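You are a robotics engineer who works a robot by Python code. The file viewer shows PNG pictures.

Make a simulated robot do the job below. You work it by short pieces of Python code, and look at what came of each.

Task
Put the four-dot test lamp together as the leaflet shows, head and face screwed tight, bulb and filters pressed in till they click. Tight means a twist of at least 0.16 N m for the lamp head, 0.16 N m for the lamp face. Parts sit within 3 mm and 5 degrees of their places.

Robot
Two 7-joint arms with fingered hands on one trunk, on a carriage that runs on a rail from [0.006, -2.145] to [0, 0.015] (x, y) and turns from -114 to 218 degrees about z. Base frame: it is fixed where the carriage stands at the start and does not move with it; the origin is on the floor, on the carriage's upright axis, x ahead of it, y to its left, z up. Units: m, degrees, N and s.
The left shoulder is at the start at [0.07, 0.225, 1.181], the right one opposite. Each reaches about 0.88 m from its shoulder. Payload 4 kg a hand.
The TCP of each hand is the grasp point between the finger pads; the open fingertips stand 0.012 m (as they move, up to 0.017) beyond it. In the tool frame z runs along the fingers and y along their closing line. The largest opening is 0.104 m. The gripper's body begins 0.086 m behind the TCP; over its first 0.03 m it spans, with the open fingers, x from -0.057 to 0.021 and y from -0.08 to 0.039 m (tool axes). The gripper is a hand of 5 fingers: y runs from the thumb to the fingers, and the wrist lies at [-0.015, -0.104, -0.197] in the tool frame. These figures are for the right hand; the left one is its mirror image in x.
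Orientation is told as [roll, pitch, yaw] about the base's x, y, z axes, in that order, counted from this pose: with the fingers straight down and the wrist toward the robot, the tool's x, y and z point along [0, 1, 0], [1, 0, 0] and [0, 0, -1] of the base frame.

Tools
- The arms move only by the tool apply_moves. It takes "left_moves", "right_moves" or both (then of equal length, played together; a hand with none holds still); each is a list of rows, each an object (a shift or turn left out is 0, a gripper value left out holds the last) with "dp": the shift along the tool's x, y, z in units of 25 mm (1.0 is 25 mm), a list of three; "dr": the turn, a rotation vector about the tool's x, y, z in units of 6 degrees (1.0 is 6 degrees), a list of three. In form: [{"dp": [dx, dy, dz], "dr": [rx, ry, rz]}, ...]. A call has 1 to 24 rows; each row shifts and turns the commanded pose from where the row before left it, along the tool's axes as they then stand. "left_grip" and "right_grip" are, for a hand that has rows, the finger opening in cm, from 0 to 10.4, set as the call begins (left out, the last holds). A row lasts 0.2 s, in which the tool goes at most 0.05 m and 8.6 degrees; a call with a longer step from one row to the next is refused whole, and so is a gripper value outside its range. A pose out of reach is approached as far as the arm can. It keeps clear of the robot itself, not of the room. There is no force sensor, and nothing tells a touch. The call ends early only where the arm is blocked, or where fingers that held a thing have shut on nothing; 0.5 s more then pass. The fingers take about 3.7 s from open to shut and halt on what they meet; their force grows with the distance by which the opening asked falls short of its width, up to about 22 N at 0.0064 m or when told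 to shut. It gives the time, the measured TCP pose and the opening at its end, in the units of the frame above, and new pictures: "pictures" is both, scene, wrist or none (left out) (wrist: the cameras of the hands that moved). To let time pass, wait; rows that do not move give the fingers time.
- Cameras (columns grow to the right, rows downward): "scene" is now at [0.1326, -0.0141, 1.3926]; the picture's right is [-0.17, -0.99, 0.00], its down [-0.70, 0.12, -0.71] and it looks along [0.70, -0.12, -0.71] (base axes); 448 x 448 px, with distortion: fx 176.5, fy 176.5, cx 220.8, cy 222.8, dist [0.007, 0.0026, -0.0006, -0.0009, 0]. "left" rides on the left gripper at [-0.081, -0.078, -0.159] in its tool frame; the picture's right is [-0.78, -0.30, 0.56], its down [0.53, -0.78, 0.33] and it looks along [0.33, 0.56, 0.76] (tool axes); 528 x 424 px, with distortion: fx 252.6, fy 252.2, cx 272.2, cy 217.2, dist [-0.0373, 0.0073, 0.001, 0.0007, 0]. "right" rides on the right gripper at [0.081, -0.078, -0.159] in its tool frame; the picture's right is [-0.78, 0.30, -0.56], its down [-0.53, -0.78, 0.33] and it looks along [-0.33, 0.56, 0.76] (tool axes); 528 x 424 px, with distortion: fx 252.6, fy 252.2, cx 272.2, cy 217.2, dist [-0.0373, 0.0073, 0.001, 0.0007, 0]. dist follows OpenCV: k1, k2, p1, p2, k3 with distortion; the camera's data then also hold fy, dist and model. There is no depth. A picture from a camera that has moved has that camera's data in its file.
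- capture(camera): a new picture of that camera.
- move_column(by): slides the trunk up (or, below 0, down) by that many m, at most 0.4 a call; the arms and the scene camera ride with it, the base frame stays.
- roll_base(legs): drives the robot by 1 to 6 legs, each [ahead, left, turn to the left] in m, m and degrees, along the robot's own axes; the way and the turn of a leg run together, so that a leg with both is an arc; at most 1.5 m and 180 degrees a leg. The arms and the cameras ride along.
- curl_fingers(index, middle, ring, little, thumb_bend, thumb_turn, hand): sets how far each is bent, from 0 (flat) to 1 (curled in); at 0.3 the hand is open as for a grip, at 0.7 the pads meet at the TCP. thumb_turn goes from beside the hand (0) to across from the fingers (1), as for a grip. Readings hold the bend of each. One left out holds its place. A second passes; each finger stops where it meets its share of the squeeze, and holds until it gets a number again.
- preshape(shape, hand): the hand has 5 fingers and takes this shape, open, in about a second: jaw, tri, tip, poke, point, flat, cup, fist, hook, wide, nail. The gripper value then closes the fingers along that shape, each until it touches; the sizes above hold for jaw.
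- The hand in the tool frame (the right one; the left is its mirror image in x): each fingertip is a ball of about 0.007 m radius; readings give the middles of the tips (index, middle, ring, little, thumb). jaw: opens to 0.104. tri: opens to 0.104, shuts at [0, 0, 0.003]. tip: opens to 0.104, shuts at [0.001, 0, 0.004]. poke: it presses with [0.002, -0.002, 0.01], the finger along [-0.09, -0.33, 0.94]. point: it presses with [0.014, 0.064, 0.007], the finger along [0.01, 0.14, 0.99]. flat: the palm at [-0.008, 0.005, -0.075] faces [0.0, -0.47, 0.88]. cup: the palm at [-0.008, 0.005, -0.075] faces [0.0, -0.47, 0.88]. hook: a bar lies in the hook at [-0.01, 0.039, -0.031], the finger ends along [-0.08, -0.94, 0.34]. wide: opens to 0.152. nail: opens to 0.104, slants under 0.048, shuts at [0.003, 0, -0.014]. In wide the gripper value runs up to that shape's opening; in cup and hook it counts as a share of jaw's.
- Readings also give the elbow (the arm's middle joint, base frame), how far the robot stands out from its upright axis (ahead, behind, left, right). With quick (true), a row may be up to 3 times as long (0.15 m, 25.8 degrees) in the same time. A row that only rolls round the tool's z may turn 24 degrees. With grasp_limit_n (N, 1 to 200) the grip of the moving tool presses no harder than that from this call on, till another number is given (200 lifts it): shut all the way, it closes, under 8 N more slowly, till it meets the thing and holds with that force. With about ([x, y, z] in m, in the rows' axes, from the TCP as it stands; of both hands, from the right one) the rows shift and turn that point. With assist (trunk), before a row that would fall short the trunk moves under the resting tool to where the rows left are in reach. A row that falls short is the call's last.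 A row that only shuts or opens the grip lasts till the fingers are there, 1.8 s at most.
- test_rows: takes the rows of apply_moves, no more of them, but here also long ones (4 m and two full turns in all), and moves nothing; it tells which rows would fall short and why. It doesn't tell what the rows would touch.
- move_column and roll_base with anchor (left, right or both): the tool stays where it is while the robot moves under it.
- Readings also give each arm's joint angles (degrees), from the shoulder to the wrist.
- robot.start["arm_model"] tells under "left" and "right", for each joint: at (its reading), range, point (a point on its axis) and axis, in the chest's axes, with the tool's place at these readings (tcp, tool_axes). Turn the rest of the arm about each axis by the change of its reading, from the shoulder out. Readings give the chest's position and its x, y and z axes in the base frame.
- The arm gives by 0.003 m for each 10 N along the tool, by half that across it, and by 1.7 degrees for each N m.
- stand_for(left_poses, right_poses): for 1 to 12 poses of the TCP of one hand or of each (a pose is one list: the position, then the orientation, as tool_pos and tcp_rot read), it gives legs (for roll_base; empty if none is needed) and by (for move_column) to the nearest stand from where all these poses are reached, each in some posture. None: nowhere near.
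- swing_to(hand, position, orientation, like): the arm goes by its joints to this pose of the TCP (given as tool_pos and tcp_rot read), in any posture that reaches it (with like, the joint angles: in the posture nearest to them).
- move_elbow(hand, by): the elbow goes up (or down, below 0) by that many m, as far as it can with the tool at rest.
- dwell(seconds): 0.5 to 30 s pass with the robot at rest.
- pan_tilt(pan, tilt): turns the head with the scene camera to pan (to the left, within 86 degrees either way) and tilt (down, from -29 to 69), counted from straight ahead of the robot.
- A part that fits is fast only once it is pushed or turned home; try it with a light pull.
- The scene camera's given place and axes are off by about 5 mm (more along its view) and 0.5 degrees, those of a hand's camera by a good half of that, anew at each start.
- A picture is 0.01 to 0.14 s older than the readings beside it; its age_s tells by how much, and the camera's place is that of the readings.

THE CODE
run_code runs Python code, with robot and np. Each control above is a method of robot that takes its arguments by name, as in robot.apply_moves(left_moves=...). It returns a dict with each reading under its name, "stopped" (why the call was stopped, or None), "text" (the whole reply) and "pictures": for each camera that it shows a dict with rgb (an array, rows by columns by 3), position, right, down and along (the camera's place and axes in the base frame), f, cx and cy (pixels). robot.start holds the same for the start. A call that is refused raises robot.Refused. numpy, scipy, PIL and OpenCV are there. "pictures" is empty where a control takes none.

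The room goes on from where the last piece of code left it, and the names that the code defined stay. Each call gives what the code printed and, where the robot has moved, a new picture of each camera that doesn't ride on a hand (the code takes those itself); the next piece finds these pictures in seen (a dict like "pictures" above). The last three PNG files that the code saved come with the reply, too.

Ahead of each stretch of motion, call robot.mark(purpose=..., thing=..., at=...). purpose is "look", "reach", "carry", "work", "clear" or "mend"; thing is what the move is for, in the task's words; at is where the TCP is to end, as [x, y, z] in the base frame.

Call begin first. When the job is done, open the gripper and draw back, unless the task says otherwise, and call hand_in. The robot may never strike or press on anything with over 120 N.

Request:
begin()

```text
The code runs in /workdir/runs/start0.
clock: 0.0
left_tool_pos: [0.4921, 0.154, 1.161]
left_tcp_rot: [0.0, 0.0, 0.0]
left_gripper_width: 0.1034
left_shape: jaw
left_bend: [0.3, 0.3, 0.3, 0.3, 0.3, 0.97]
left_fingertips: [[-0.0062, 0.0581, 0.0028], [0.0115, 0.0585, 0.0038], [0.0284, 0.0603, 0.0002], [0.0428, 0.0569, -0.0192], [-0.0006, -0.059, 0.0023]]
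left_joint angles: [86.3, 39.0, -50.0, 119.2, 67.1, -113.4, 64.3]
left_elbow: [0.3441, 0.4304, 1.175]
right_tool_pos: [0.5005, -0.3088, 1.1517]
right_tcp_rot: [0.0, 0.0, 0.1]
right_gripper_width: 0.1038
right_shape: jaw
right_bend: [0.3, 0.3, 0.3, 0.3, 0.3, 0.97]
right_fingertips: [[0.0063, 0.0582, 0.0032], [-0.011, 0.0591, 0.0043], [-0.0278, 0.0589, -0.0003], [-0.0425, 0.0577, -0.0191], [-0.0006, -0.0591, 0.0025]]
right_joint angles: [-13.6, 123.1, 27.7, 116.9, -82.3, 56.9, -133.7]
right_elbow: [0.1312, -0.5054, 1.366]
trunk travel left (down, up): [-0.676, 0.264]
robot x, y, heading: [0.0014, -0.001, 0.1]
stands out: [0.577, 0.228, 0.505, 2.366]
chest position: [-0.0001, 0.0, 1.1804]
chest axes: [[1.0, 0.0, 0.0], [0.0, 1.0, 0.0], [0.0, 0.0, 1.0]]
head pan, tilt: [-9.7, 45.1]
at 0 s; pictures: scene
```

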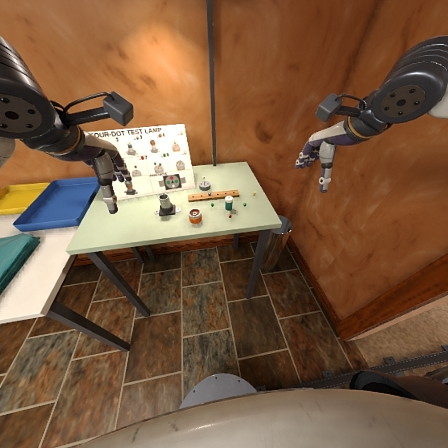

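```python
from PIL import Image
import cv2, json
print(robot.start.keys())
print(robot.start['arm_model'])
P={}
for c in ['scene','left','right']:
    r=robot.capture(camera=c)
    p=r['pictures'][c]; P[c]=p
    print(c,{k:v for k,v in p.items() if k!='rgb'})
im=Image.fromarray(P['scene']['rgb']).crop((70,110,290,260)).resize((1320,900),Image.LANCZOS); im.save('s.png')
Image.fromarray(P['left']['rgb']).resize((1056,848),Image.LANCZOS).save('l.png')
Image.fromarray(P['right']['rgb']).resize((1056,848),Image.LANCZOS).save('r.png')
```

```text
dict_keys(['stopped', 'text', 'clock', 'left_tool_pos', 'left_tcp_rot', 'left_gripper_width', 'left_shape', 'left_bend', 'left_fingertips', 'left_joint angles', 'left_elbow', 'right_tool_pos', 'right_tcp_rot', 'right_gripper_width', 'right_shape', 'right_bend', 'right_fingertips', 'right_joint angles', 'right_elbow', 'trunk travel left (down, up)', 'robot x, y, heading', 'stands out', 'chest position', 'chest axes', 'head pan, tilt', 'pictures', 'arm_model'])
{'left': {'at': [86.32, 39.04, -50.01, 119.16, 67.07, -113.44, 64.33], 'range': [[-66.0, 170.0], [-23.0, 147.0], [-147.0, 147.0], [2.0, 144.0], [-164.0, 164.0], [-115.0, 115.0], [-172.0, 172.0]], 'point': [[0.07, 0.155, 0.0], [0.07, 0.225, 0.0], [0.149, 0.2892, -0.0051], [0.344, 0.4273, -0.0047], [0.3707, 0.3478, 0.0574], [0.3878, 0.168, 0.1787], [0.4209, 0.168, 0.1347]], 'axis': [[0.0, -1.0, 0.0], [0.0642, 0.0, 0.9979], [-0.7751, -0.6299, 0.0499], [0.3548, -0.4991, -0.7906], [-0.0789, 0.8266, -0.5573], [-0.7198, -0.434, -0.5418], [-0.6014, -0.0001, 0.799]], 'slides': [False, False, False, False, False, False, False], 'tcp': [0.4922, 0.1529, -0.0186], 'tool_axes': [[-0.0007, 1.0, -0.0005], [1.0, 0.0007, -0.0006], [-0.0006, -0.0005, -1.0]]}, 'right': {'at': [-13.57, 123.11, 27.68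, 116.91, -82.34, 56.87, -133.69], 'range': [[-66.0, 170.0], [-23.0, 147.0], [-147.0, 147.0], [2.0, 144.0], [-164.0, 164.0], [-115.0, 115.0], [-172.0, 172.0]], 'point': [[0.07, -0.155, 0.0], [0.07, -0.225, 0.0], [0.083, -0.3104, 0.0542], [0.1326, -0.5047, 0.184], [0.2245, -0.4554, 0.1859], [0.3966, -0.3236, 0.1667], [0.4297, -0.3236, 0.1228]], 'axis': [[0.0, -1.0, 0.0], [-0.9721, 0.0, 0.2345], [0.1281, -0.8376, 0.5311], [-0.2776, 0.4838, 0.83], [0.791, 0.6054, -0.0883], [-0.5773, 0.6908, -0.4353], [0.6019, -0.0001, -0.7985]], 'slides': [False, False, False, False, False, False, False], 'tcp': [0.5011, -0.3086, -0.0305], 'tool_axes': [[0.0002, 1.0, 0.0], [1.0, -0.0002, 0.0002], [0.0002, 0.0, -1.0]]}}
scene {'position': array([ 0.1326, -0.0141,  1.3926]), 'right': array([-0.1685, -0.9857,  0.    ]), 'down': array([-0.6977,  0.1193, -0.7064]), 'along': array([ 0.6963, -0.1191, -0.7078]), 'f': 176.5, 'cx': 220.8, 'cy': 222.8, 'fy': 176.5, 'dist': array([ 0.007 ,  0.0026, -0.0006, -0.0009,  0.    ]), 'model': 'radial', 'age_s': 0.039}
left {'position': array([0.414 , 0.0718, 1.3217]), 'right': array([-0.2963, -0.777 , -0.5554]), 'down': array([-0.7775,  0.534 , -0.3322]), 'along': array([ 0.5548,  0.3333, -0.7623]), 'f': 252.6, 'cx': 272.2, 'cy': 217.2, 'fy': 252.2, 'dist': array([-0.0373,  0.0073,  0.001 ,  0.0007,  0.    ]), 'model': 'radial', 'age_s': 0.013}
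right {'position': array([ 0.423 , -0.2266,  1.3091]), 'right': array([ 0.2952, -0.7763,  0.5571]), 'down': array([-0.7769, -0.5344, -0.333 ]), 'along': array([ 0.5562, -0.3345, -0.7608]), 'f': 252.6, 'cx': 272.2, 'cy': 217.2, 'fy': 252.2, 'dist': array([-0.0373,  0.0073,  0.001 ,  0.0007,  0.    ]), 'model': 'radial', 'age_s': 0.038}
at 0 s; pictures: s.png, l.png, r.png
```

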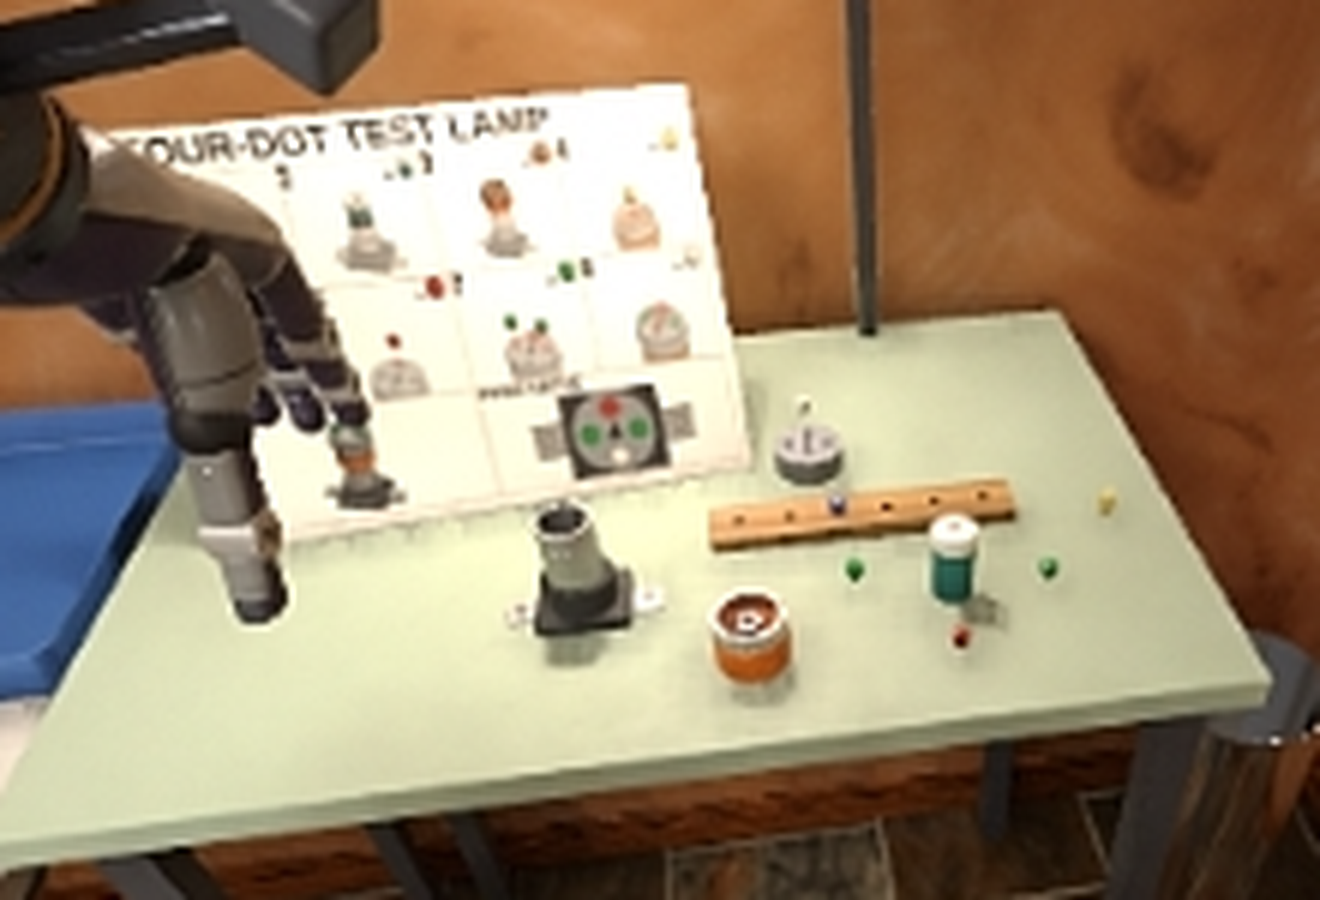

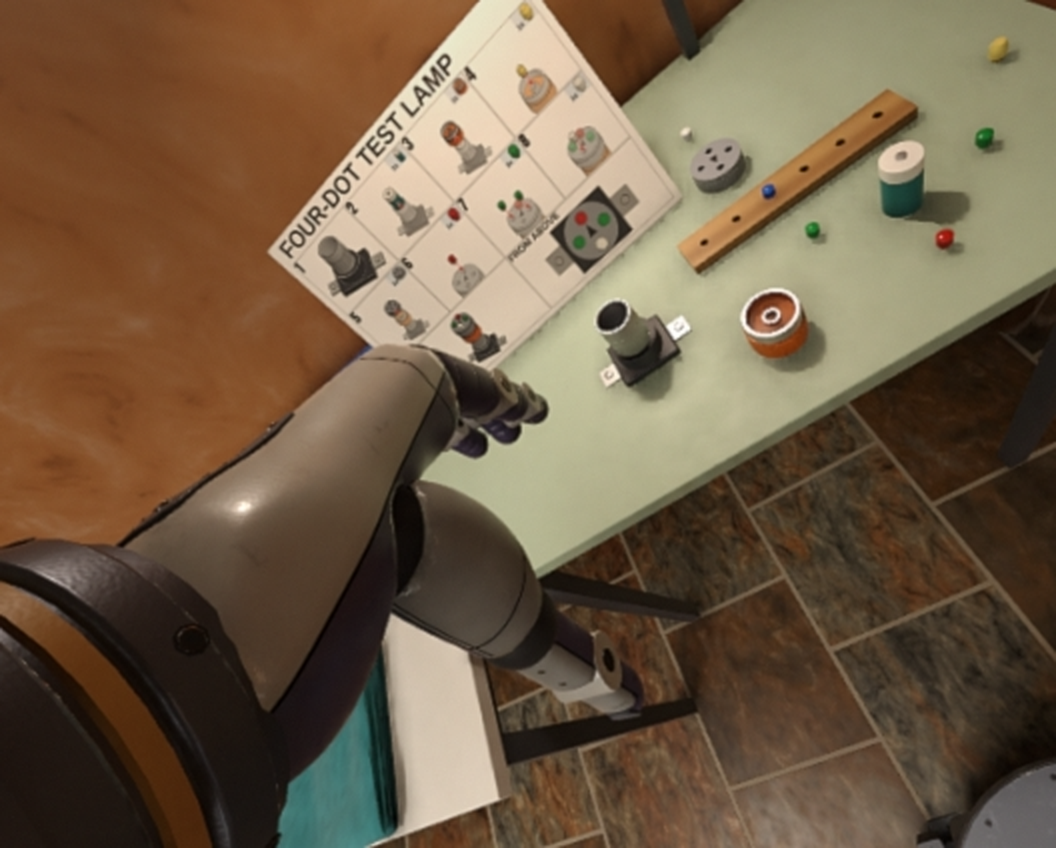

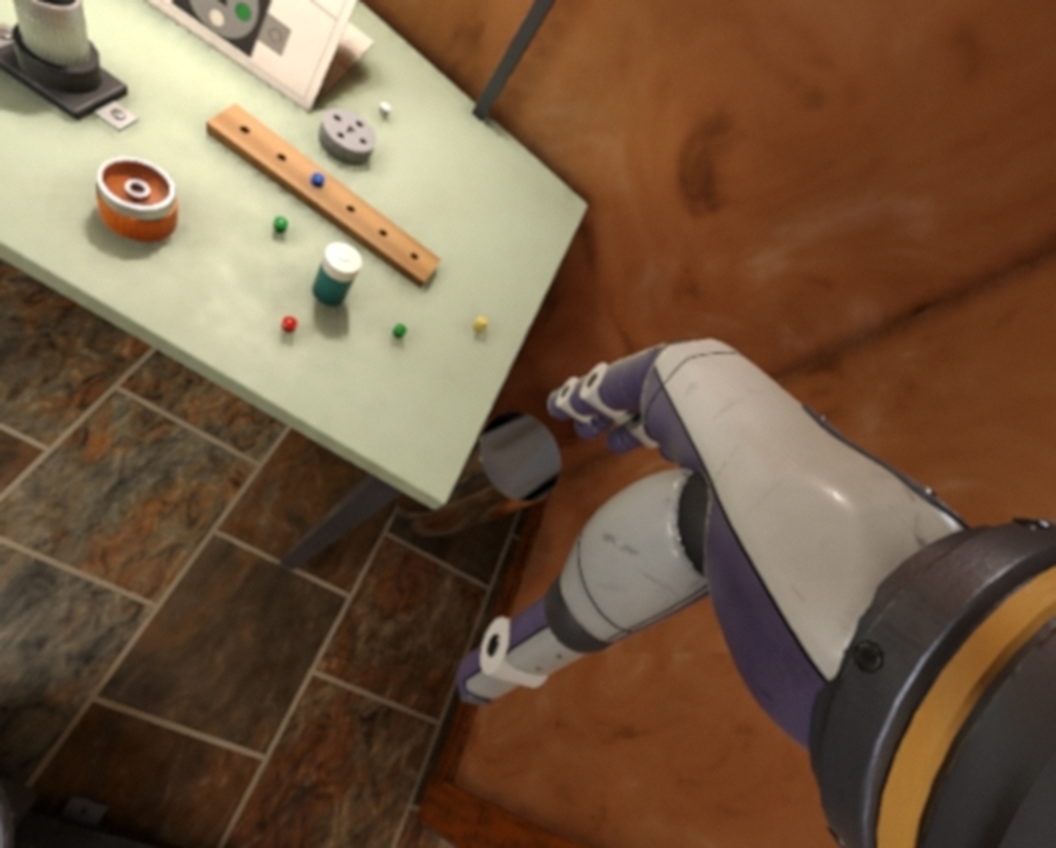

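```python
from scipy.spatial.transform import Rotation as Rot
def Kd(p):
    return np.array([[p['f'],0,p['cx']],[0,p.get('fy',p['f']),p['cy']],[0,0,1.]]), np.array(p['dist'],float)
def Rc(p):
    M=np.array([p['right'],p['down'],p['along']],float).T
    U,_,V=np.linalg.svd(M); return U@V
def ray(p,u,v):
    K,d=Kd(p); x=cv2.undistortPoints(np.array([[[u,v]]],float),K,d)[0,0]
    r=Rc(p)@np.array([x[0],x[1],1.]); return np.array(p['position'],float), r/np.linalg.norm(r)
def proj(p,X):
    K,d=Kd(p); X=np.atleast_2d(np.array(X,float)); Y=(X-p['position'])@Rc(p)
    return cv2.projectPoints(Y.reshape(-1,1,3),np.zeros(3),np.zeros(3),K,d)[0].reshape(-1,2)
def onz(p,u,v,z):
    o,r=ray(p,u,v); return o+r*(z-o[2])/r[2]
def tri(obs):
    A=np.zeros((3,3));b=np.zeros(3);R=[]
    for p,u,v in obs:
        o,r=ray(p,u,v);M=np.eye(3)-np.outer(r,r);A+=M;b+=M@o;R.append((o,M))
    X=np.linalg.solve(A,b); return X,[round(float(np.linalg.norm(M@(X-o))),4) for o,M in R]
def cap(c,n=6):
    ims=[]
    for i in range(n):
        p=robot.capture(camera=c)['pictures'][c]; ims.append(p['rgb'].astype(float))
    p=dict(p); p['avg']=np.mean(ims,0); p['rgb']=np.clip(p['avg']+.5,0,255).astype(np.uint8); return p
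def crop(p,box,name,s=None,grid=True):
    x0,y0,x1,y1=box
    if s is None: s=max(1,int(1200/max(x1-x0,y1-y0)))
    im=np.array(Image.fromarray(p['rgb']).crop(box).resize(((x1-x0)*s,(y1-y0)*s),Image.BICUBIC)).copy()
    if grid:
        st=10 if s>=5 else 20 if s>=3 else 50
        for x in range((x0//st+1)*st,x1,st):
            X=int((x-x0+.5)*s); cv2.line(im,(X,0),(X,10),(255,0,0),1); cv2.putText(im,str(x),(X-12,22),0,.4,(255,0,0),1)
            for y in range((y0//st+1)*st,y1,st):
                Y=int((y-y0+.5)*s); cv2.circle(im,(X,Y),1,(255,0,255),-1)
        for y in range((y0//st+1)*st,y1,st):
            Y=int((y-y0+.5)*s); cv2.line(im,(0,Y),(10,Y),(255,0,0),1); cv2.putText(im,str(y),(12,Y+4),0,.4,(255,0,0),1)
    if name: Image.fromarray(im).save(name)
    return im
for c in ['scene','left','right']: P[c]=cap(c,10)
P0=dict(P)
src=np.float32([[134.5,124.5],[258,-18],[340,100],[213,214]])
H=cv2.getPerspectiveTransform(src,np.float32([[20,20],[1380,20],[1380,1000],[20,1000]]))
w=cv2.warpPerspective(P['left']['avg'].astype(np.float32),H,(1400,1020),flags=cv2.INTER_LANCZOS4)
Image.fromarray(np.clip(w,0,255).astype(np.uint8)).save('leaf.png')
crop(P['left'],(280,0,528,210),'l.png',5)
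crop(P['right'],(0,0,260,190),'r.png',5)
print(robot.capture(camera='scene')['clock'] if 'clock' in r else r.keys())
```

```text
dict_keys(['stopped', 'text', 'taken', 'pictures'])
at 0 s; pictures: leaf.png, l.png, r.png
```

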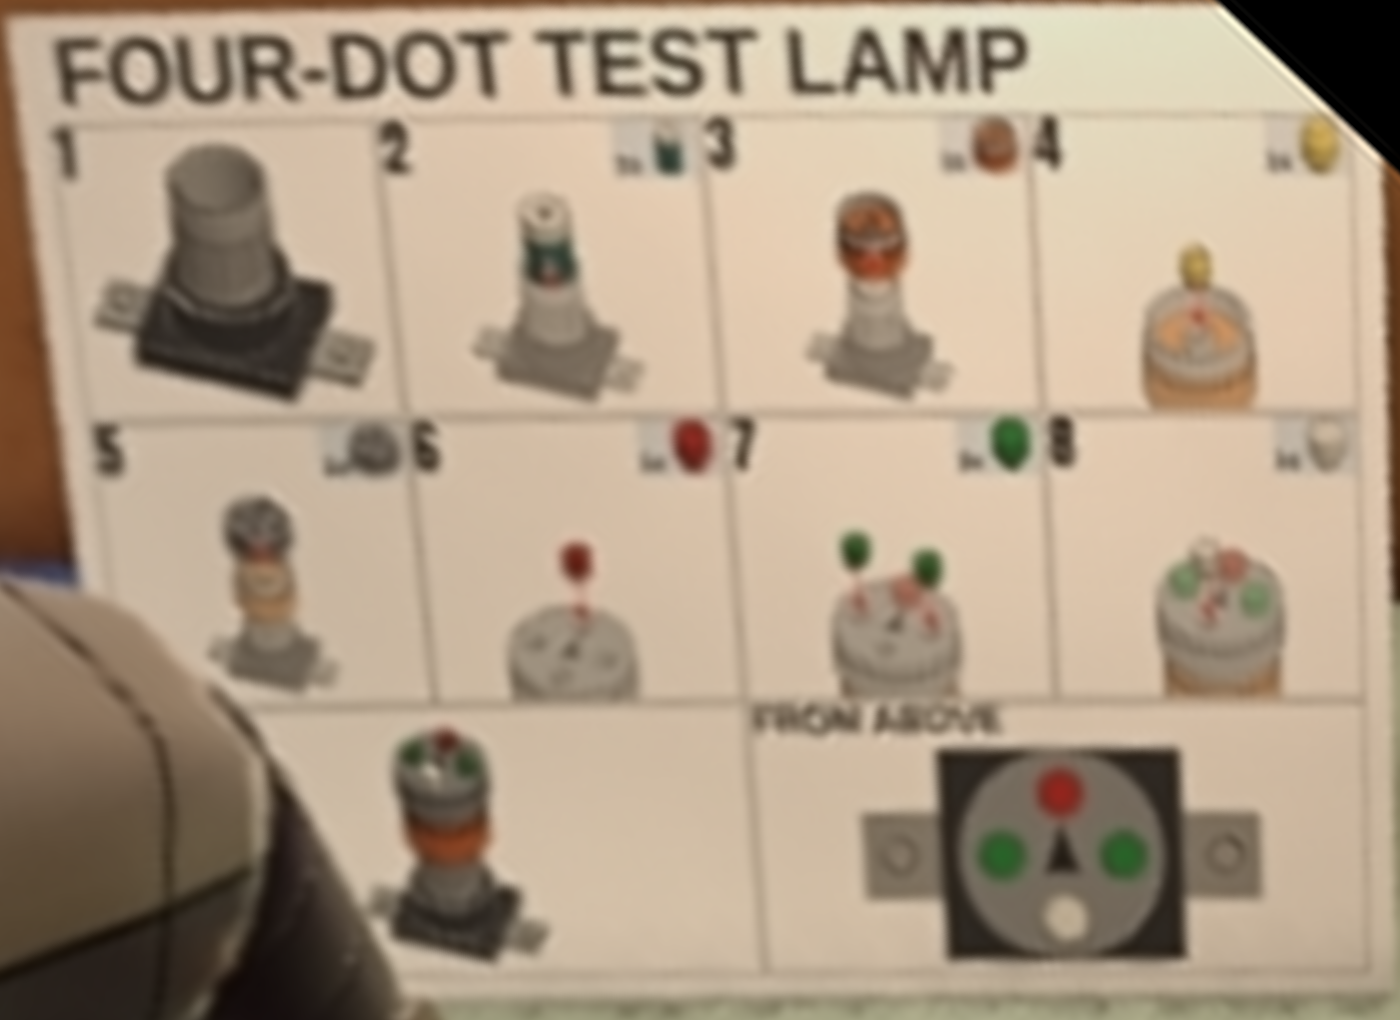

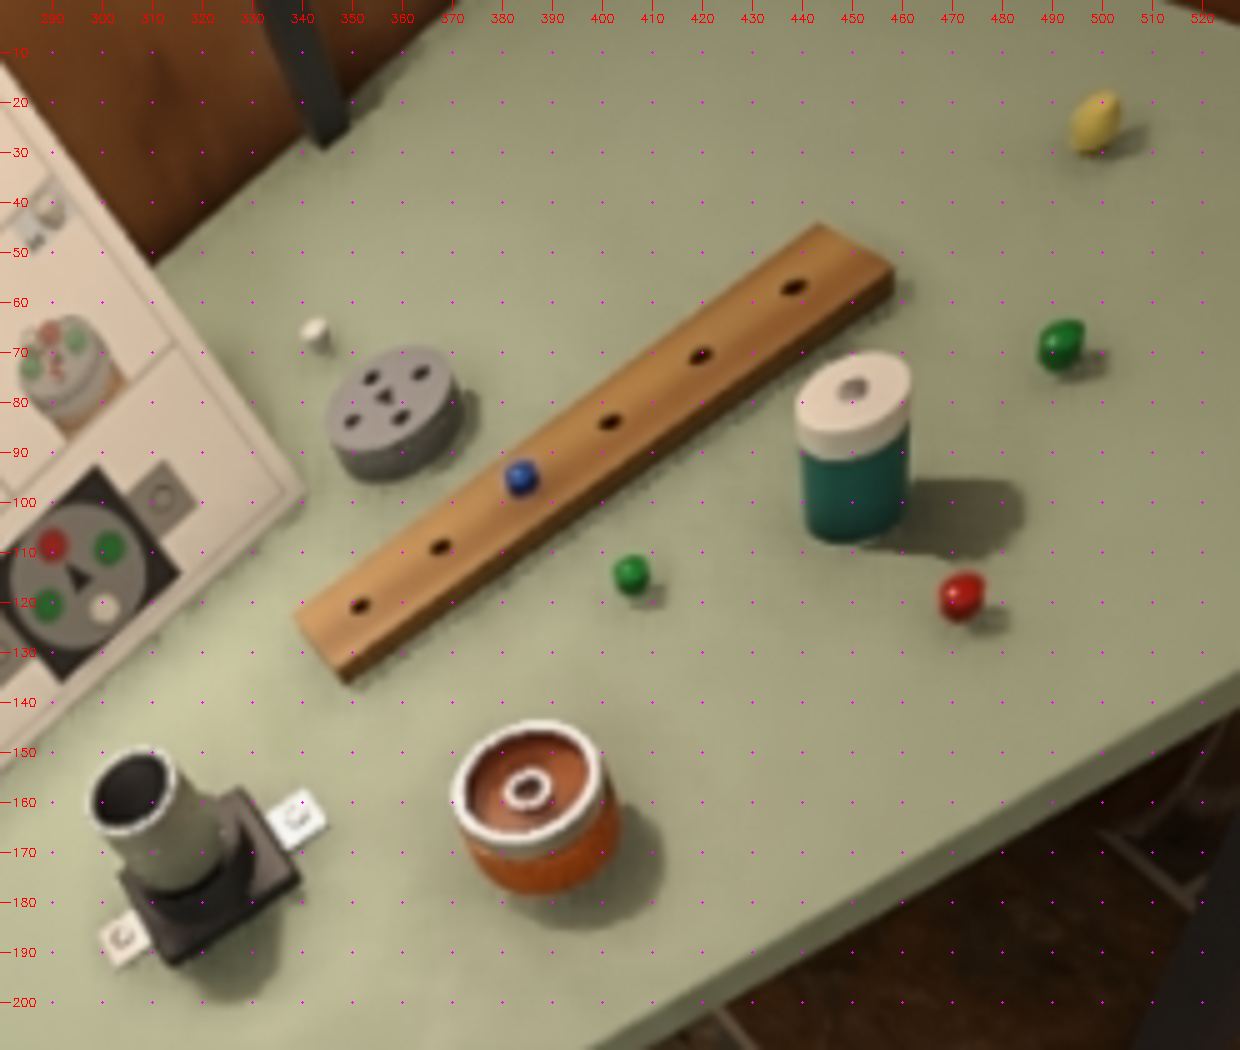

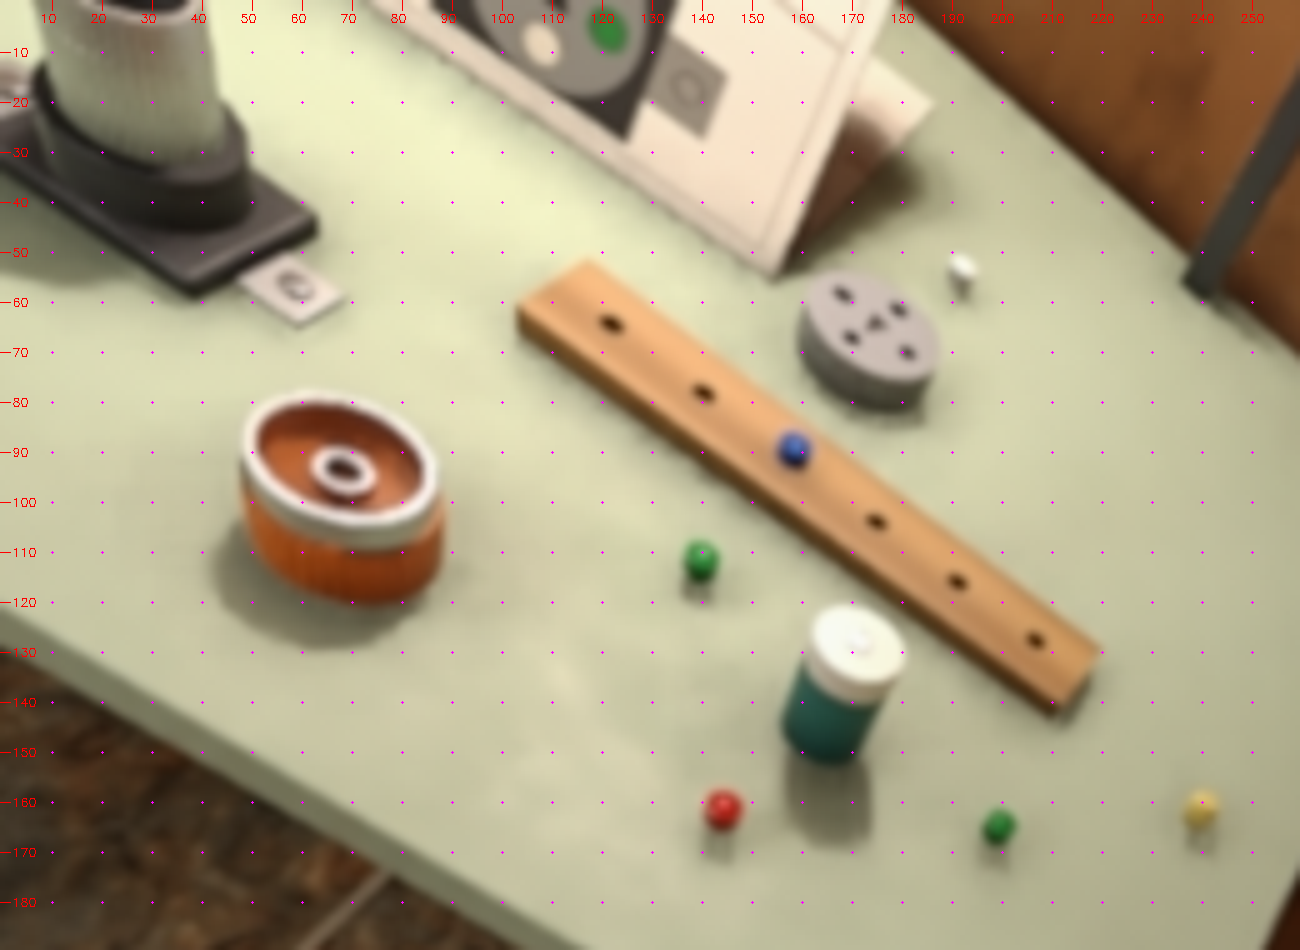

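```python
L,Rr,S=P0['left'],P0['right'],P0['scene']
pts={'h1':((351.6,120.8),(121.8,64.2)),'h2':((367.7,109.1),(140.3,78.0)),'h4':((401.6,84.1),(174.9,103.9)),'h5':((419.7,70.7),(191,115.9)),'h6':((438.4,57.0),(206.6,127.5)),
'blue':((383.8,95.3),(158.3,89.6)),'g1':((405.9,114.6),(139.8,111.8)),'red':((471.9,118.9),(144.2,161.5)),'g2':((491.8,68.6),(199.3,165)),'bulb':((498.7,24.3),(239.7,161.3)),
'white':((342.6,66.3),(192,53.6)),'face':((356.6,79),(174.7,64.2)),'batt':((450.2,78),(171.4,128.6)),'head':((385.2,156.2),(67.8,91.6)),'sock':((385,157.2),(68.2,93.6)),'scr':((339,163.2),(58.6,56.8)),
'f1':((349.9,83.8),(168.2,58.2)),'f2':((353.9,75.1),(179.3,61.4)),'f3':((363.8,74.2),(181,70.1)),'f4':((359.8,83.1),(169.8,67.1)),'leaf':((340.5,99.5),(154.8,55.7))}
for k,(a,b) in pts.items():
    X,e=tri([(L,*a),(Rr,*b)]); print(k,X.round(4),e,proj(S,X).round(1))
crop(S,(150,165,270,235),'s.png',10)
crop(L,(290,135,410,205),'l.png',10)
crop(L,(430,10,520,130),'l2.png',9)
```

```text
h1 [0.8414 0.0051 0.8704] [0.0026, 0.0026] [[192.4 197.5]]
h2 [ 0.8408 -0.035   0.8708] [0.0028, 0.0028] [[200.6 196.7]]
h4 [ 0.8399 -0.1145  0.8715] [0.0028, 0.0028] [[216.7 195. ]]
h5 [ 0.8386 -0.1538  0.8731] [0.0028, 0.0028] [[224.6 194.1]]
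h6 [ 0.8384 -0.1931  0.8733] [0.0029, 0.0029] [[232.3 193.3]]
blue [ 0.84   -0.0747  0.8761] [0.0027, 0.0027] [[208.6 195.1]]
g1 [ 0.7707 -0.079   0.8675] [0.003, 0.003] [[211.5 205.2]]
red [ 0.6813 -0.1436  0.8681] [0.0036, 0.0036] [[228.9 216.4]]
g2 [ 0.7449 -0.2254  0.8689] [0.0035, 0.0035] [[243.4 205.1]]
bulb [ 0.8171 -0.2927  0.8715] [0.0033, 0.0033] [[252.8 194.1]]
white [ 1.0126 -0.0621  0.8701] [0.0025, 0.0025] [[202.7 178. ]]
face [ 0.9289 -0.0598  0.8807] [0.0025, 0.0025] [[203.7 184.6]]
batt [ 0.7426 -0.1503  0.9162] [0.0027, 0.0027] [[227.9 198.9]]
head [0.6974 0.0038 0.8953] [0.0032, 0.0032] [[194.  213.1]]
sock [0.699  0.0044 0.8897] [0.0028, 0.0028] [[194.  213.9]]
scr [0.773  0.0785 0.8593] [0.0032, 0.0032] [[177.5 210. ]]
f1 [ 0.9302 -0.0426  0.881 ] [0.0027, 0.0027] [[200.4 184.7]]
f2 [ 0.9452 -0.0618  0.8813] [0.0027, 0.0027] [[203.8 182.8]]
f3 [ 0.9261 -0.0773  0.8811] [0.0025, 0.0025] [[207.1 184.5]]
f4 [ 0.9108 -0.0582  0.881 ] [0.0025, 0.0025] [[203.8 186.5]]
leaf [ 0.9397 -0.0099  0.8533] [0.0037, 0.0037] [[194.5 188.8]]
at 0 s; pictures: s.png, l.png, l2.png
```

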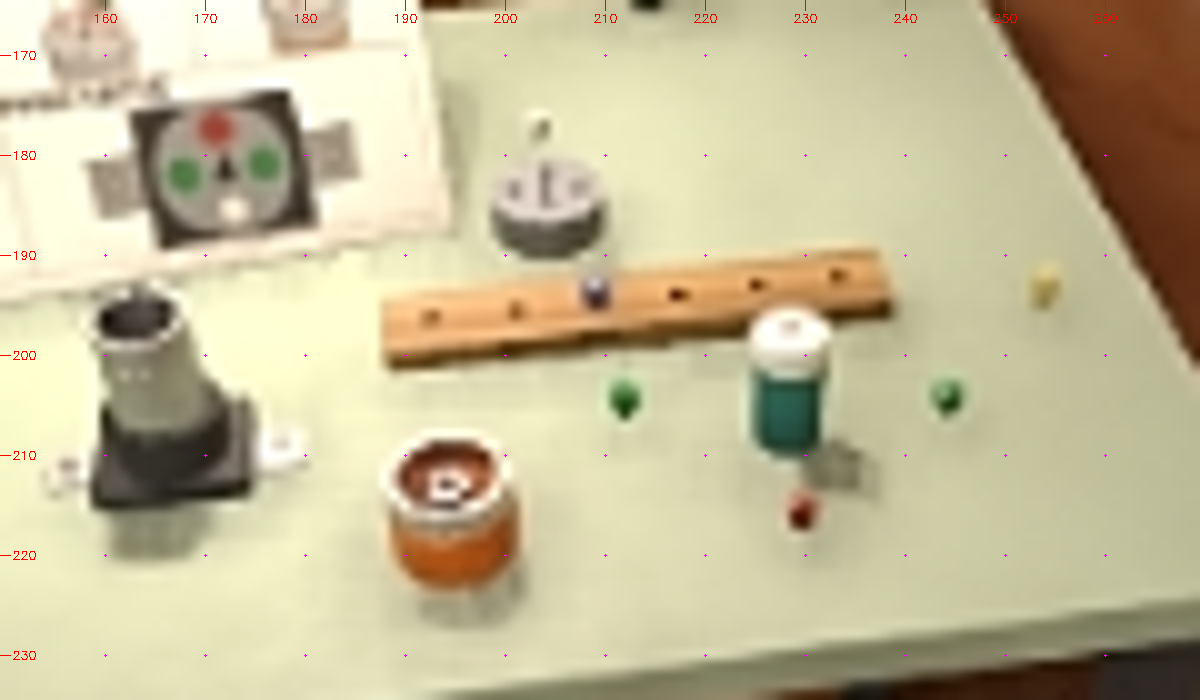

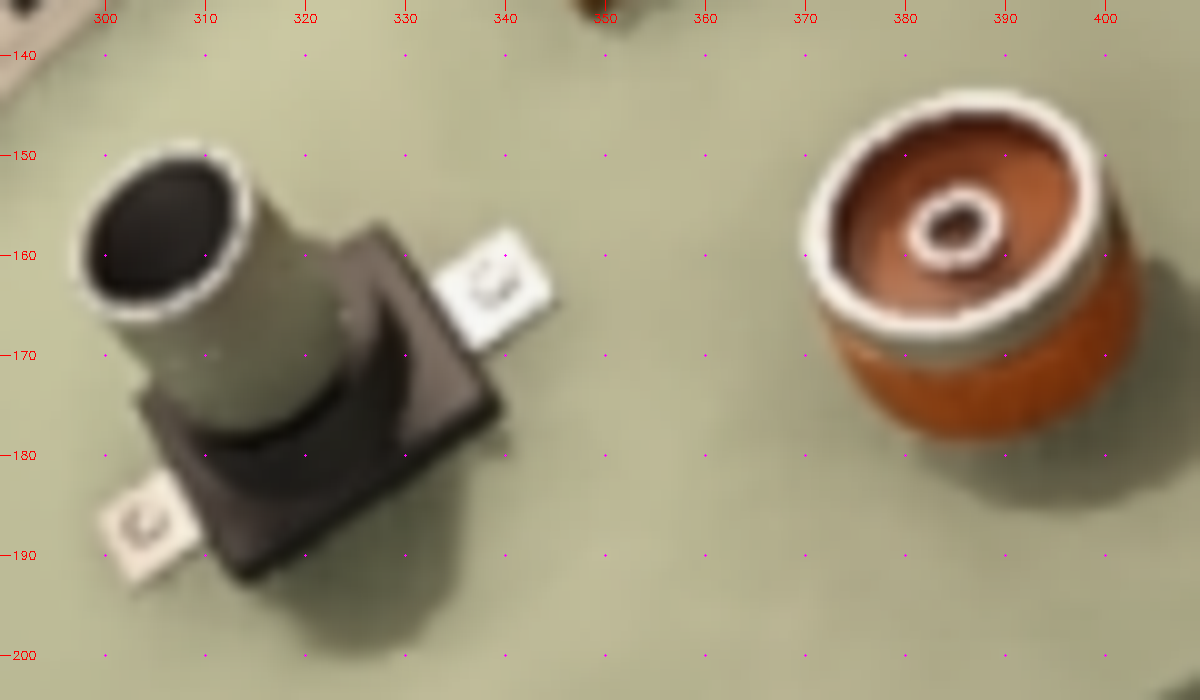

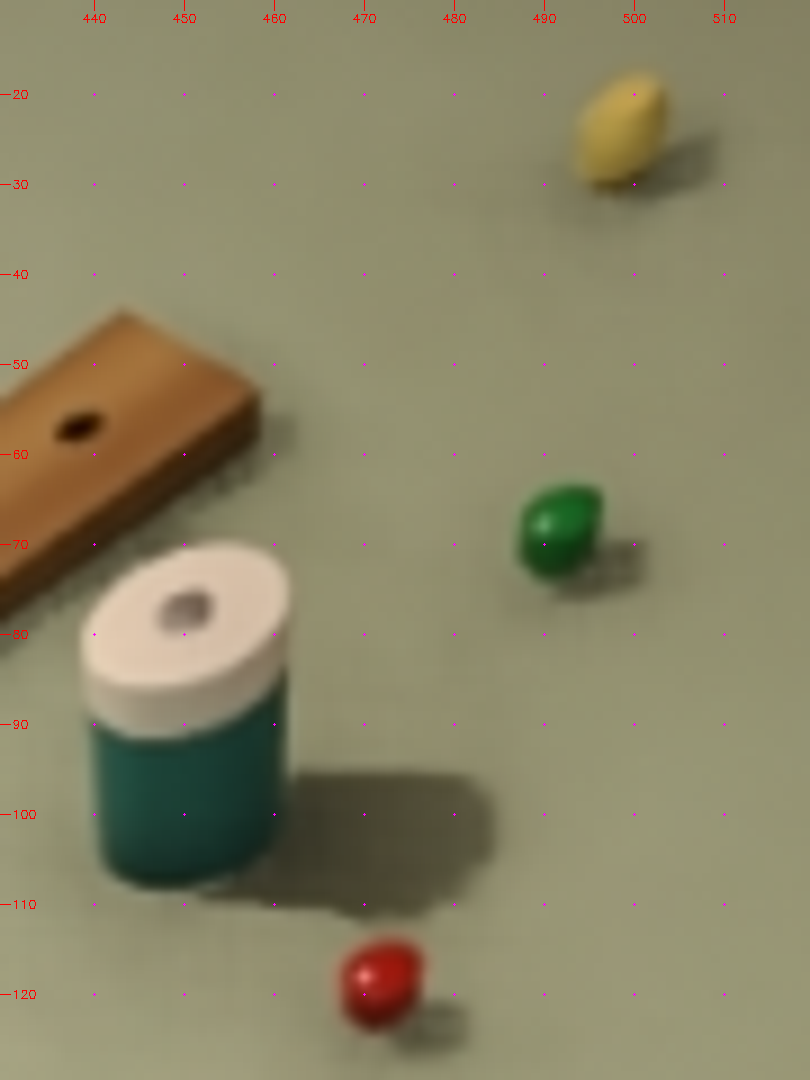

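```python
from scipy.optimize import least_squares
AM=robot.start['arm_model']
R0=np.array([[0,1,0],[1,0,0],[0,0,-1.]]).T
def Rtool(rpy): return Rot.from_euler('xyz',rpy,degrees=True).as_matrix()@R0
def rpy_of(R): return Rot.from_matrix(R@R0.T).as_euler('xyz',degrees=True)
def fk(q,hand='right'):
    m=AM[hand]; R=np.eye(3); t=np.zeros(3); pts=[]
    for i in range(7):
        a=np.array(m['axis'][i]);a=a/np.linalg.norm(a);p=np.array(m['point'][i])
        pts.append(R@p+t)
        Ri=Rot.from_rotvec(a*np.radians(q[i]-m['at'][i])).as_matrix()
        t=R@(p-Ri@p)+t; R=R@Ri
    return R@np.array(m['tcp'])+t, R@np.array(m['tool_axes']).T, np.array(pts)
for e in [2,10,20,30,40]:
    q=list(AM['right']['at']); q[3]=e; _,_,pp=fk(q); print(e,np.linalg.norm(pp[5]-pp[1]))
print('barrel',tri([(L,306.1,157.7),(S,163.4,196.2)]))
print('tabL',onz(L,303.8,186.9,.859),onz(L,339,163.2,.859))
print('wall',onz(S,292,245,0),onz(S,343,338,0),onz(S,320,300,0))
print('table',[onz(S,*u,.857).round(3) for u in [(281,223),(246,162),(67,250)]])
print('leaflet TR',tri([(S,184.5,124),(L,258,-18)]),'TL',tri([(L,134.5,124.5),(S,82,132.5)]), onz(L,260,172,.857))
print('pole',tri([(L,346,28),(Rr,240,57)]))
for ps in ([[0.773,0.13,0.97,0,0,y] for y in (-80,0,80)],[[1.012,-.062,.87,0,0,0]],[[1.012,-.062,.87,0,-15,0]],[[.929,-.06,.87,0,0,0]]):
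    r=robot.stand_for(right_poses=ps); print(r['text'])
```

```text
2 0.6605988859817417
10 0.6609736141261952
20 0.6569190528421514
30 0.6478696381894851
40 0.6338944423413787
barrel (array([0.74971846, 0.11939559, 0.95822434]), [0.0016, 0.0016])
tabL [0.77111164 0.17218024 0.859     ] [0.76909978 0.07850428 0.859     ]
wall [ 1.07742656 -0.89099423  0.        ] [ 0.28463375 -0.87446313  0.        ] [ 0.53987471 -0.86372717  0.        ]
table [array([ 0.615, -0.358,  0.857]), array([ 1.184, -0.361,  0.857]), array([0.615, 0.478, 0.857])]
leaflet TR (array([1.09167143, 0.00114093, 1.11752206]), [0.006, 0.006]) TL (array([1.2144522 , 0.52163617, 1.06592523]), [0.0061, 0.0061]) [0.90134065 0.26095251 0.857     ]
pole (array([ 1.16214886, -0.14506412,  0.85493574]), [0.0054, 0.0054])
legs: [[0.0, 0.0, 90.0]]
by: 0.0
legs: None
by: None
legs: None
by: None
legs: [[0.0, 0.0, 60.0]]
by: -0.1
at 0 s; pictures: scene
```

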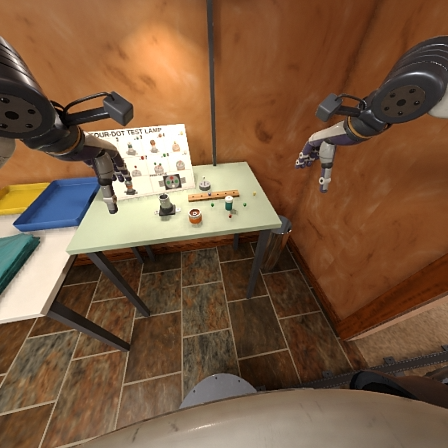

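```python
Spts={'h1':(192.7,196.1),'h2':(201.1,195.5),'h4':(217.3,194),'h5':(225.3,193),'h6':(233.2,192.1),'blue':(209.1,193.8),'g1':(212,204.4),'red':(229.6,215.6),'g2':(244.3,204.1),'bulb':(253.8,193.1),'white':(203.3,176.8),'face':(204.1,183.3),'batt':(228.4,197.8),'head':(194.4,211.9),'sock':(194.4,213),'scr':(177.5,209)}
def adj(p,d):
    q=dict(p); R=Rot.from_rotvec(d[3:]).as_matrix()@Rc(p)
    q['position']=np.array(p['position'])+d[:3]; q['right'],q['down'],q['along']=R.T; return q
ks=[k for k in pts if k!='leaf']
X0=np.array([tri([(L,*pts[k][0]),(Rr,*pts[k][1])])[0] for k in ks]+[[.75,.12,.958],[.77,.172,.859]])
def res(x):
    l,r_,s=adj(L,x[:6]),adj(Rr,x[6:12]),adj(S,x[12:18]); X=x[18:].reshape(-1,3); o=[]
    D=dict(zip(ks,X))
    for k in ks:
        o+=list((proj(l,D[k])[0]-pts[k][0])/.3)+list((proj(r_,D[k])[0]-pts[k][1])/.3)
        if k in Spts:o+=list((proj(s,D[k])[0]-Spts[k])/.3)
    o+=list((proj(l,X[-2])[0]-(306.1,157.7))/.3)+list((proj(s,X[-2])[0]-(163.3,196.2))/.3)
    o+=list((proj(l,X[-1])[0]-(303.8,186.9))/.3)+list((proj(s,X[-1])[0]-(156.2,211.3))/.4)+[(X[-1][2]-D['scr'][2])/.0003]
    for k in ['h2','h4','h5','h6']:o.append((D[k][2]-D['h1'][2])/.0002)
    for k in ['g2','red','white']:o.append((D[k][2]-D['g1'][2])/.001)
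    o+=list(x[:18]/np.array([.002]*3+[.003]*3+[.002]*3+[.003]*3+[.004]*3+[.006]*3))
    return np.array(o)
s=least_squares(res,np.r_[np.zeros(18),X0.ravel()],x_scale=.01)
print(s.cost,s.x[:18].reshape(3,6).round(4))
W0=dict(zip(ks+['barrel','scrL'],s.x[18:].reshape(-1,3)))
for k in W0: print(k,W0[k].round(4))
La,Ra,Sa=adj(L,s.x[:6]),adj(Rr,s.x[6:12]),adj(S,s.x[12:18])
w=W0['white']
for o in ([0,-10,0],[0,-15,0],[0,-20,0],[0,-25,0],[0,-30,0],[0,-40,0]):
    print(o,robot.stand_for(right_poses=[[*w,*o]])['text'].replace('\n',' '),'|',robot.stand_for(left_poses=[[*w,*o]])['text'].replace('\n',' '))
```

```text
10.079420684062791 [[ 0.0025  0.0009  0.0005  0.0005 -0.0013  0.0027]
 [-0.0032 -0.001   0.0007 -0.0006  0.0013 -0.0013]
 [ 0.0028  0.0003 -0.0045  0.0034  0.0049  0.0026]]
h1 [0.8463 0.0068 0.8658]
h2 [ 0.846  -0.0337  0.8658]
h4 [ 0.8459 -0.1142  0.8658]
h5 [ 0.846  -0.1544  0.8658]
h6 [ 0.8461 -0.1945  0.8658]
blue [ 0.8459 -0.0738  0.8705]
g1 [ 0.7751 -0.0783  0.8622]
red [ 0.6849 -0.1439  0.8623]
g2 [ 0.7503 -0.2271  0.862 ]
bulb [ 0.8253 -0.2963  0.8629]
white [ 1.0231 -0.061   0.8626]
face [ 0.9365 -0.0587  0.8747]
batt [ 0.7474 -0.1505  0.9109]
head [0.7002 0.0052 0.8917]
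sock [0.7017 0.0058 0.8857]
scr [0.7767 0.0809 0.8548]
f1 [ 0.9377 -0.0412  0.8752]
f2 [ 0.9533 -0.0606  0.8752]
f3 [ 0.9338 -0.0764  0.8749]
f4 [ 0.918  -0.0571  0.875 ]
barrel [0.7739 0.1263 0.9352]
scrL [0.7778 0.1756 0.8548]
[0, -10, 0] legs: None by: None | legs: None by: None
[0, -15, 0] legs: None by: None | legs: None by: None
[0, -20, 0] legs: None by: None | legs: None by: None
[0, -25, 0] legs: [[0.0, 0.0, 60.0]] by: -0.1 | legs: [[0.0, 0.0, -60.0]] by: -0.2
[0, -30, 0] legs: [[0.0, 0.0, 60.0]] by: -0.2 | legs: [[0.0, 0.0, -60.0]] by: -0.2
[0, -40, 0] legs: [[0.0, 0.0, 60.0]] by: -0.2 | legs: [[0.0, 0.0, -60.0]] by: -0.2
at 0 s; pictures: scene
```

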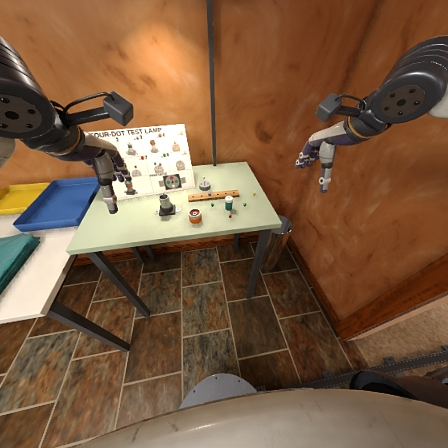

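```python
lim=np.array(AM['right']['range'])
def ik(pos,R,head,zc,q0,wq=1e-4):
    Rb=Rot.from_euler('z',head,degrees=True).as_matrix(); p=Rb.T@(np.array(pos)-[0,0,zc]); Rt=Rb.T@R
    def f(q):
        t,Rq,_=fk(q); return np.r_[(t-p)*5,Rot.from_matrix(Rq@Rt.T).as_rotvec(),(q-q0)*wq]
    s=least_squares(f,np.clip(q0,lim[:,0]+3.1,lim[:,1]-3.1),bounds=(lim[:,0]+3,lim[:,1]-3),max_nfev=40)
    return s.x,np.linalg.norm(s.fun[:6]),Rb@fk(s.x)[2][3]+[0,0,zc]
q0=np.array(robot.start['right_joint angles'])
for hd in (70,):
    qc,e,el=ik([.774,.126,.96],Rtool([0,0,10]),hd,1.18,q0); print(hd,qc.round(),e,el.round(2))
    for sg in (1,-1):
        q=qc
        for y in range(10,sg*140,sg*15):
            q,e,el=ik([.774,.126,.96],Rtool([0,0,y]),hd,1.18,q); print(y,q.round(),round(e,3),el.round(2))
```

```text
70 [   3.  122.  -43.  101. -108.   34.  -96.] 0.00013717168705847116 [ 0.51 -0.11  1.35]
10 [   3.  122.  -43.  101. -108.   34.  -96.] 0.0 [ 0.51 -0.11  1.35]
25 [   7.  122.  -49.   99.  -99.   22. -118.] 0.0 [ 0.51 -0.12  1.35]
40 [ -21.  137.  -52.   96. -114.  -15.  -96.] 0.0 [ 0.5 -0.   1.4]
55 [ -22.  135.  -54.   90. -122.  -28. -100.] 0.0 [ 0.51 -0.01  1.39]
70 [ -24.  132.  -53.   84. -130.  -40. -105.] 0.0 [ 0.52 -0.01  1.37]
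85 [ -27.  129.  -51.   76. -138.  -51. -110.] 0.0 [ 0.53 -0.01  1.35]
100 [ -31.  126.  -47.   67. -144.  -63. -116.] 0.0 [ 0.54 -0.01  1.33]
115 [ -38.  123.  -41.   57. -150.  -74. -122.] 0.0 [0.55 0.   1.31]
130 [ -48.  121.  -33.   47. -154.  -86. -130.] 0.0 [0.56 0.01 1.28]
10 [   3.  122.  -43.  101. -108.   34.  -96.] 0.0 [ 0.51 -0.11  1.35]
-5 [  -2.  121.  -36.  100. -107.   46.  -82.] 0.0 [ 0.52 -0.09  1.35]
-20 [  -9.  121.  -29.   98. -103.   56.  -72.] 0.0 [ 0.53 -0.07  1.34]
-35 [-17. 121. -21.  93. -97.  65. -63.] 0.0 [ 0.54 -0.05  1.34]
-50 [-25. 122. -14.  87. -89.  72. -55.] 0.0 [ 0.54 -0.02  1.33]
-65 [-33. 123.  -8.  80. -80.  79. -48.] 0.0 [ 0.54 -0.    1.32]
-80 [-40. 124.  -4.  71. -71.  85. -41.] 0.0 [0.55 0.02 1.31]
-95 [-48. 124.   0.  62. -62.  91. -35.] 0.0 [0.55 0.04 1.3 ]
-110 [-55. 125.   3.  52. -54.  98. -29.] 0.0 [0.56 0.05 1.28]
-125 [-62. 125.   7.  42. -45. 104. -21.] 0.0 [0.56 0.06 1.25]
at 0 s; pictures: none, as the robot has not moved
```

```python
robot.mark(purpose='look',thing='free space for the left arm before turning',at=[0.5005,-0.3088,1.1517])
r=robot.pan_tilt(pan=75,tilt=35)
p=r['pictures']['scene']; crop(p,(0,0,448,448),'s.png',2,False); print(r['clock'])
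```

```text
2.0
at 2 s; pictures: scene, s.png
```

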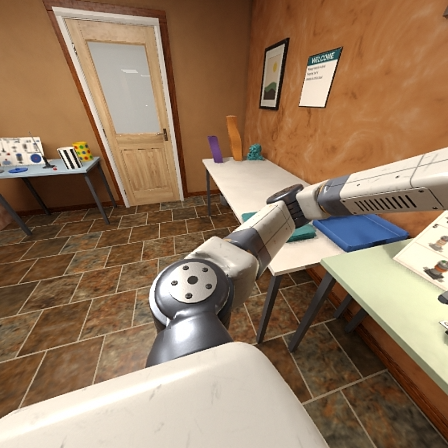

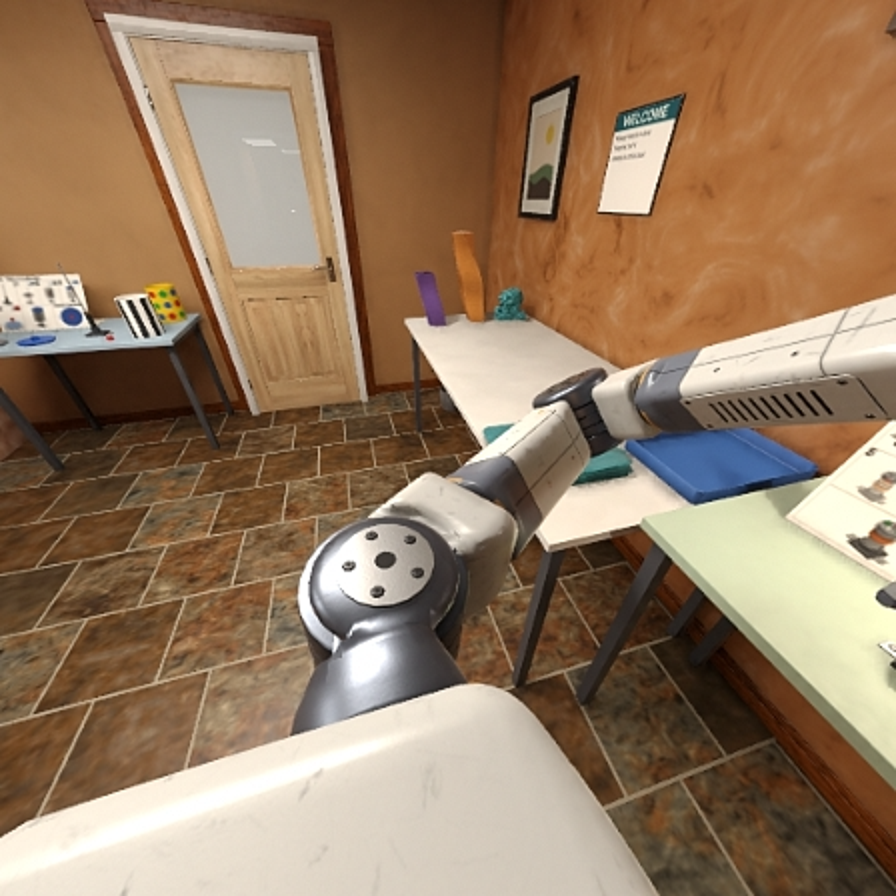

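```python
from scipy.spatial.transform import Slerp
ST=dict(r); LOG=[]; V=[]
def upd(r):
    global ST
    if 'right_tool_pos' in r: ST=dict(r)
    return r
def cur(): return np.array(ST['right_tool_pos'],float),Rtool(ST['right_tcp_rot'])
def show():
    print('t',ST['clock'],'pos',ST['right_tool_pos'],'rot',ST['right_tcp_rot'],'w',ST['right_gripper_width'],'stop',ST['stopped'],'q',ST['right_joint angles'],'chest',ST['chest position'][2])
def poses(wps,start=None):
    p,R=start if start else cur(); out=[]
    for wp in wps:
        p1=np.array(wp[0],float); R1=wp[1] if np.shape(wp[1])==(3,3) else Rtool(wp[1])
        v=wp[2] if len(wp)>2 else .03; w=wp[3] if len(wp)>3 else 8
        rv=Rot.from_matrix(R.T@R1).as_rotvec()
        n=max(1,int(np.ceil(max(np.linalg.norm(p1-p)/v,np.degrees(np.linalg.norm(rv))/w)-1e-6)))
        for i in range(1,n+1): out.append((p+(p1-p)*i/n,R@Rot.from_rotvec(rv*i/n).as_matrix()))
        p,R=p1,R1
    return out
def rows_of(ps,start=None):
    p,R=start if start else cur(); rows=[]
    for p1,R1 in ps:
        rows.append({'dp':[float(x) for x in R.T@(p1-p)/.025],'dr':[float(x) for x in np.degrees(Rot.from_matrix(R.T@R1).as_rotvec())/6]}); p,R=p1,R1
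    return rows
def test(wps): 
    print(robot.test_rows(right_moves=rows_of(poses(wps)))['text'])
def go(wps,grip=None,start=None,**kw):
    rows=rows_of(poses(wps,start),start); assert len(rows)<=24,len(rows)
    if grip is not None: kw['right_grip']=grip
    upd(robot.apply_moves(right_moves=rows,**kw)); show()
    print('  err mm',((cur()[0]-np.array(wps[-1][0]))*1000).round(1),'rows',len(rows))
def snap(name='r.png',n=6):
    p=cap('right',n); p['tcp'],p['R']=cur(); p['st']={k:v for k,v in ST.items() if k!='pictures'}; V.append(p)
    if name: crop(p,(0,0,528,424),name,2)
    print('view',len(V)-1); return p
p=dict(P0['right']); p['tcp'],p['R']=np.array(robot.start['right_tool_pos']),Rtool(robot.start['right_tcp_rot']); V.append(p)
wp=[([.69,-.17,1.07],[0,0,25])]
test(wp)
robot.mark(purpose='reach',thing='battery',at=[.69,-.17,1.07])
go(wp)
snap(None)
r=upd(robot.roll_base(legs=[[0,0,68]],anchor='right')); print(r['text'])
r=upd(robot.pan_tilt(pan=-68,tilt=40))
snap()
```

```text
every row is in reach
right fingertips at the last pose, as now bent (base frame): [[0.741, -0.14, 1.066], [0.749, -0.155, 1.065], [0.756, -0.171, 1.069], [0.761, -0.185, 1.088], [0.637, -0.195, 1.067]]
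t 4.2 pos [0.6929, -0.1693, 1.0694] rot [0.1, 0.0, 25.1] w 0.1038 stop None q [-62.8, 146.6, 58.9, 77.4, -73.6, 44.9, -165.0] chest 1.1807
  err mm [ 2.9  0.7 -0.6] rows 9
view 1
clock: 11.0
left_tool_pos: [0.2354, 0.4584, 1.1621]
left_tcp_rot: [0.1, -0.1, 45.6]
left_gripper_width: 0.1034
left_shape: jaw
left_bend: [0.3, 0.3, 0.3, 0.3, 0.3, 0.97]
left_fingertips: [[-0.0062, 0.0581, 0.0028], [0.0115, 0.0585, 0.0038], [0.0284, 0.0603, 0.0002], [0.0428, 0.0569, -0.0192], [-0.0006, -0.059, 0.0023]]
left_joint angles: [86.2, 39.1, -50.0, 119.2, 67.0, -113.4, 64.3]
left_elbow: [-0.0654, 0.543, 1.1774]
right_tool_pos: [0.6923, -0.1734, 1.0706]
right_tcp_rot: [0.1, -0.1, 24.6]
right_gripper_width: 0.1038
right_shape: jaw
right_bend: [0.3, 0.3, 0.3, 0.3, 0.3, 0.97]
right_fingertips: [[0.0063, 0.0582, 0.0032], [-0.011, 0.0591, 0.0043], [-0.0278, 0.0589, -0.0003], [-0.0425, 0.0577, -0.0191], [-0.0006, -0.0591, 0.0025]]
right_joint angles: [-26.0, 63.9, 66.6, 108.1, -113.2, 94.9, -170.3]
right_elbow: [0.3988, -0.3624, 1.0584]
trunk travel left (down, up): [-0.677, 0.263]
robot x, y, heading: [0.0025, -0.0008, 45.7]
stands out: [0.568, 1.773, 0.505, 1.751]
chest position: [-0.0007, -0.0011, 1.1825]
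chest axes: [[0.7003, 0.7139, 0.0], [-0.7139, 0.7003, 0.0], [0.0, 0.0, 1.0]]
head pan, tilt: [75.0, 35.0]
cut short: leg 1
view 2
at 14 s; pictures: scene, r.png
```

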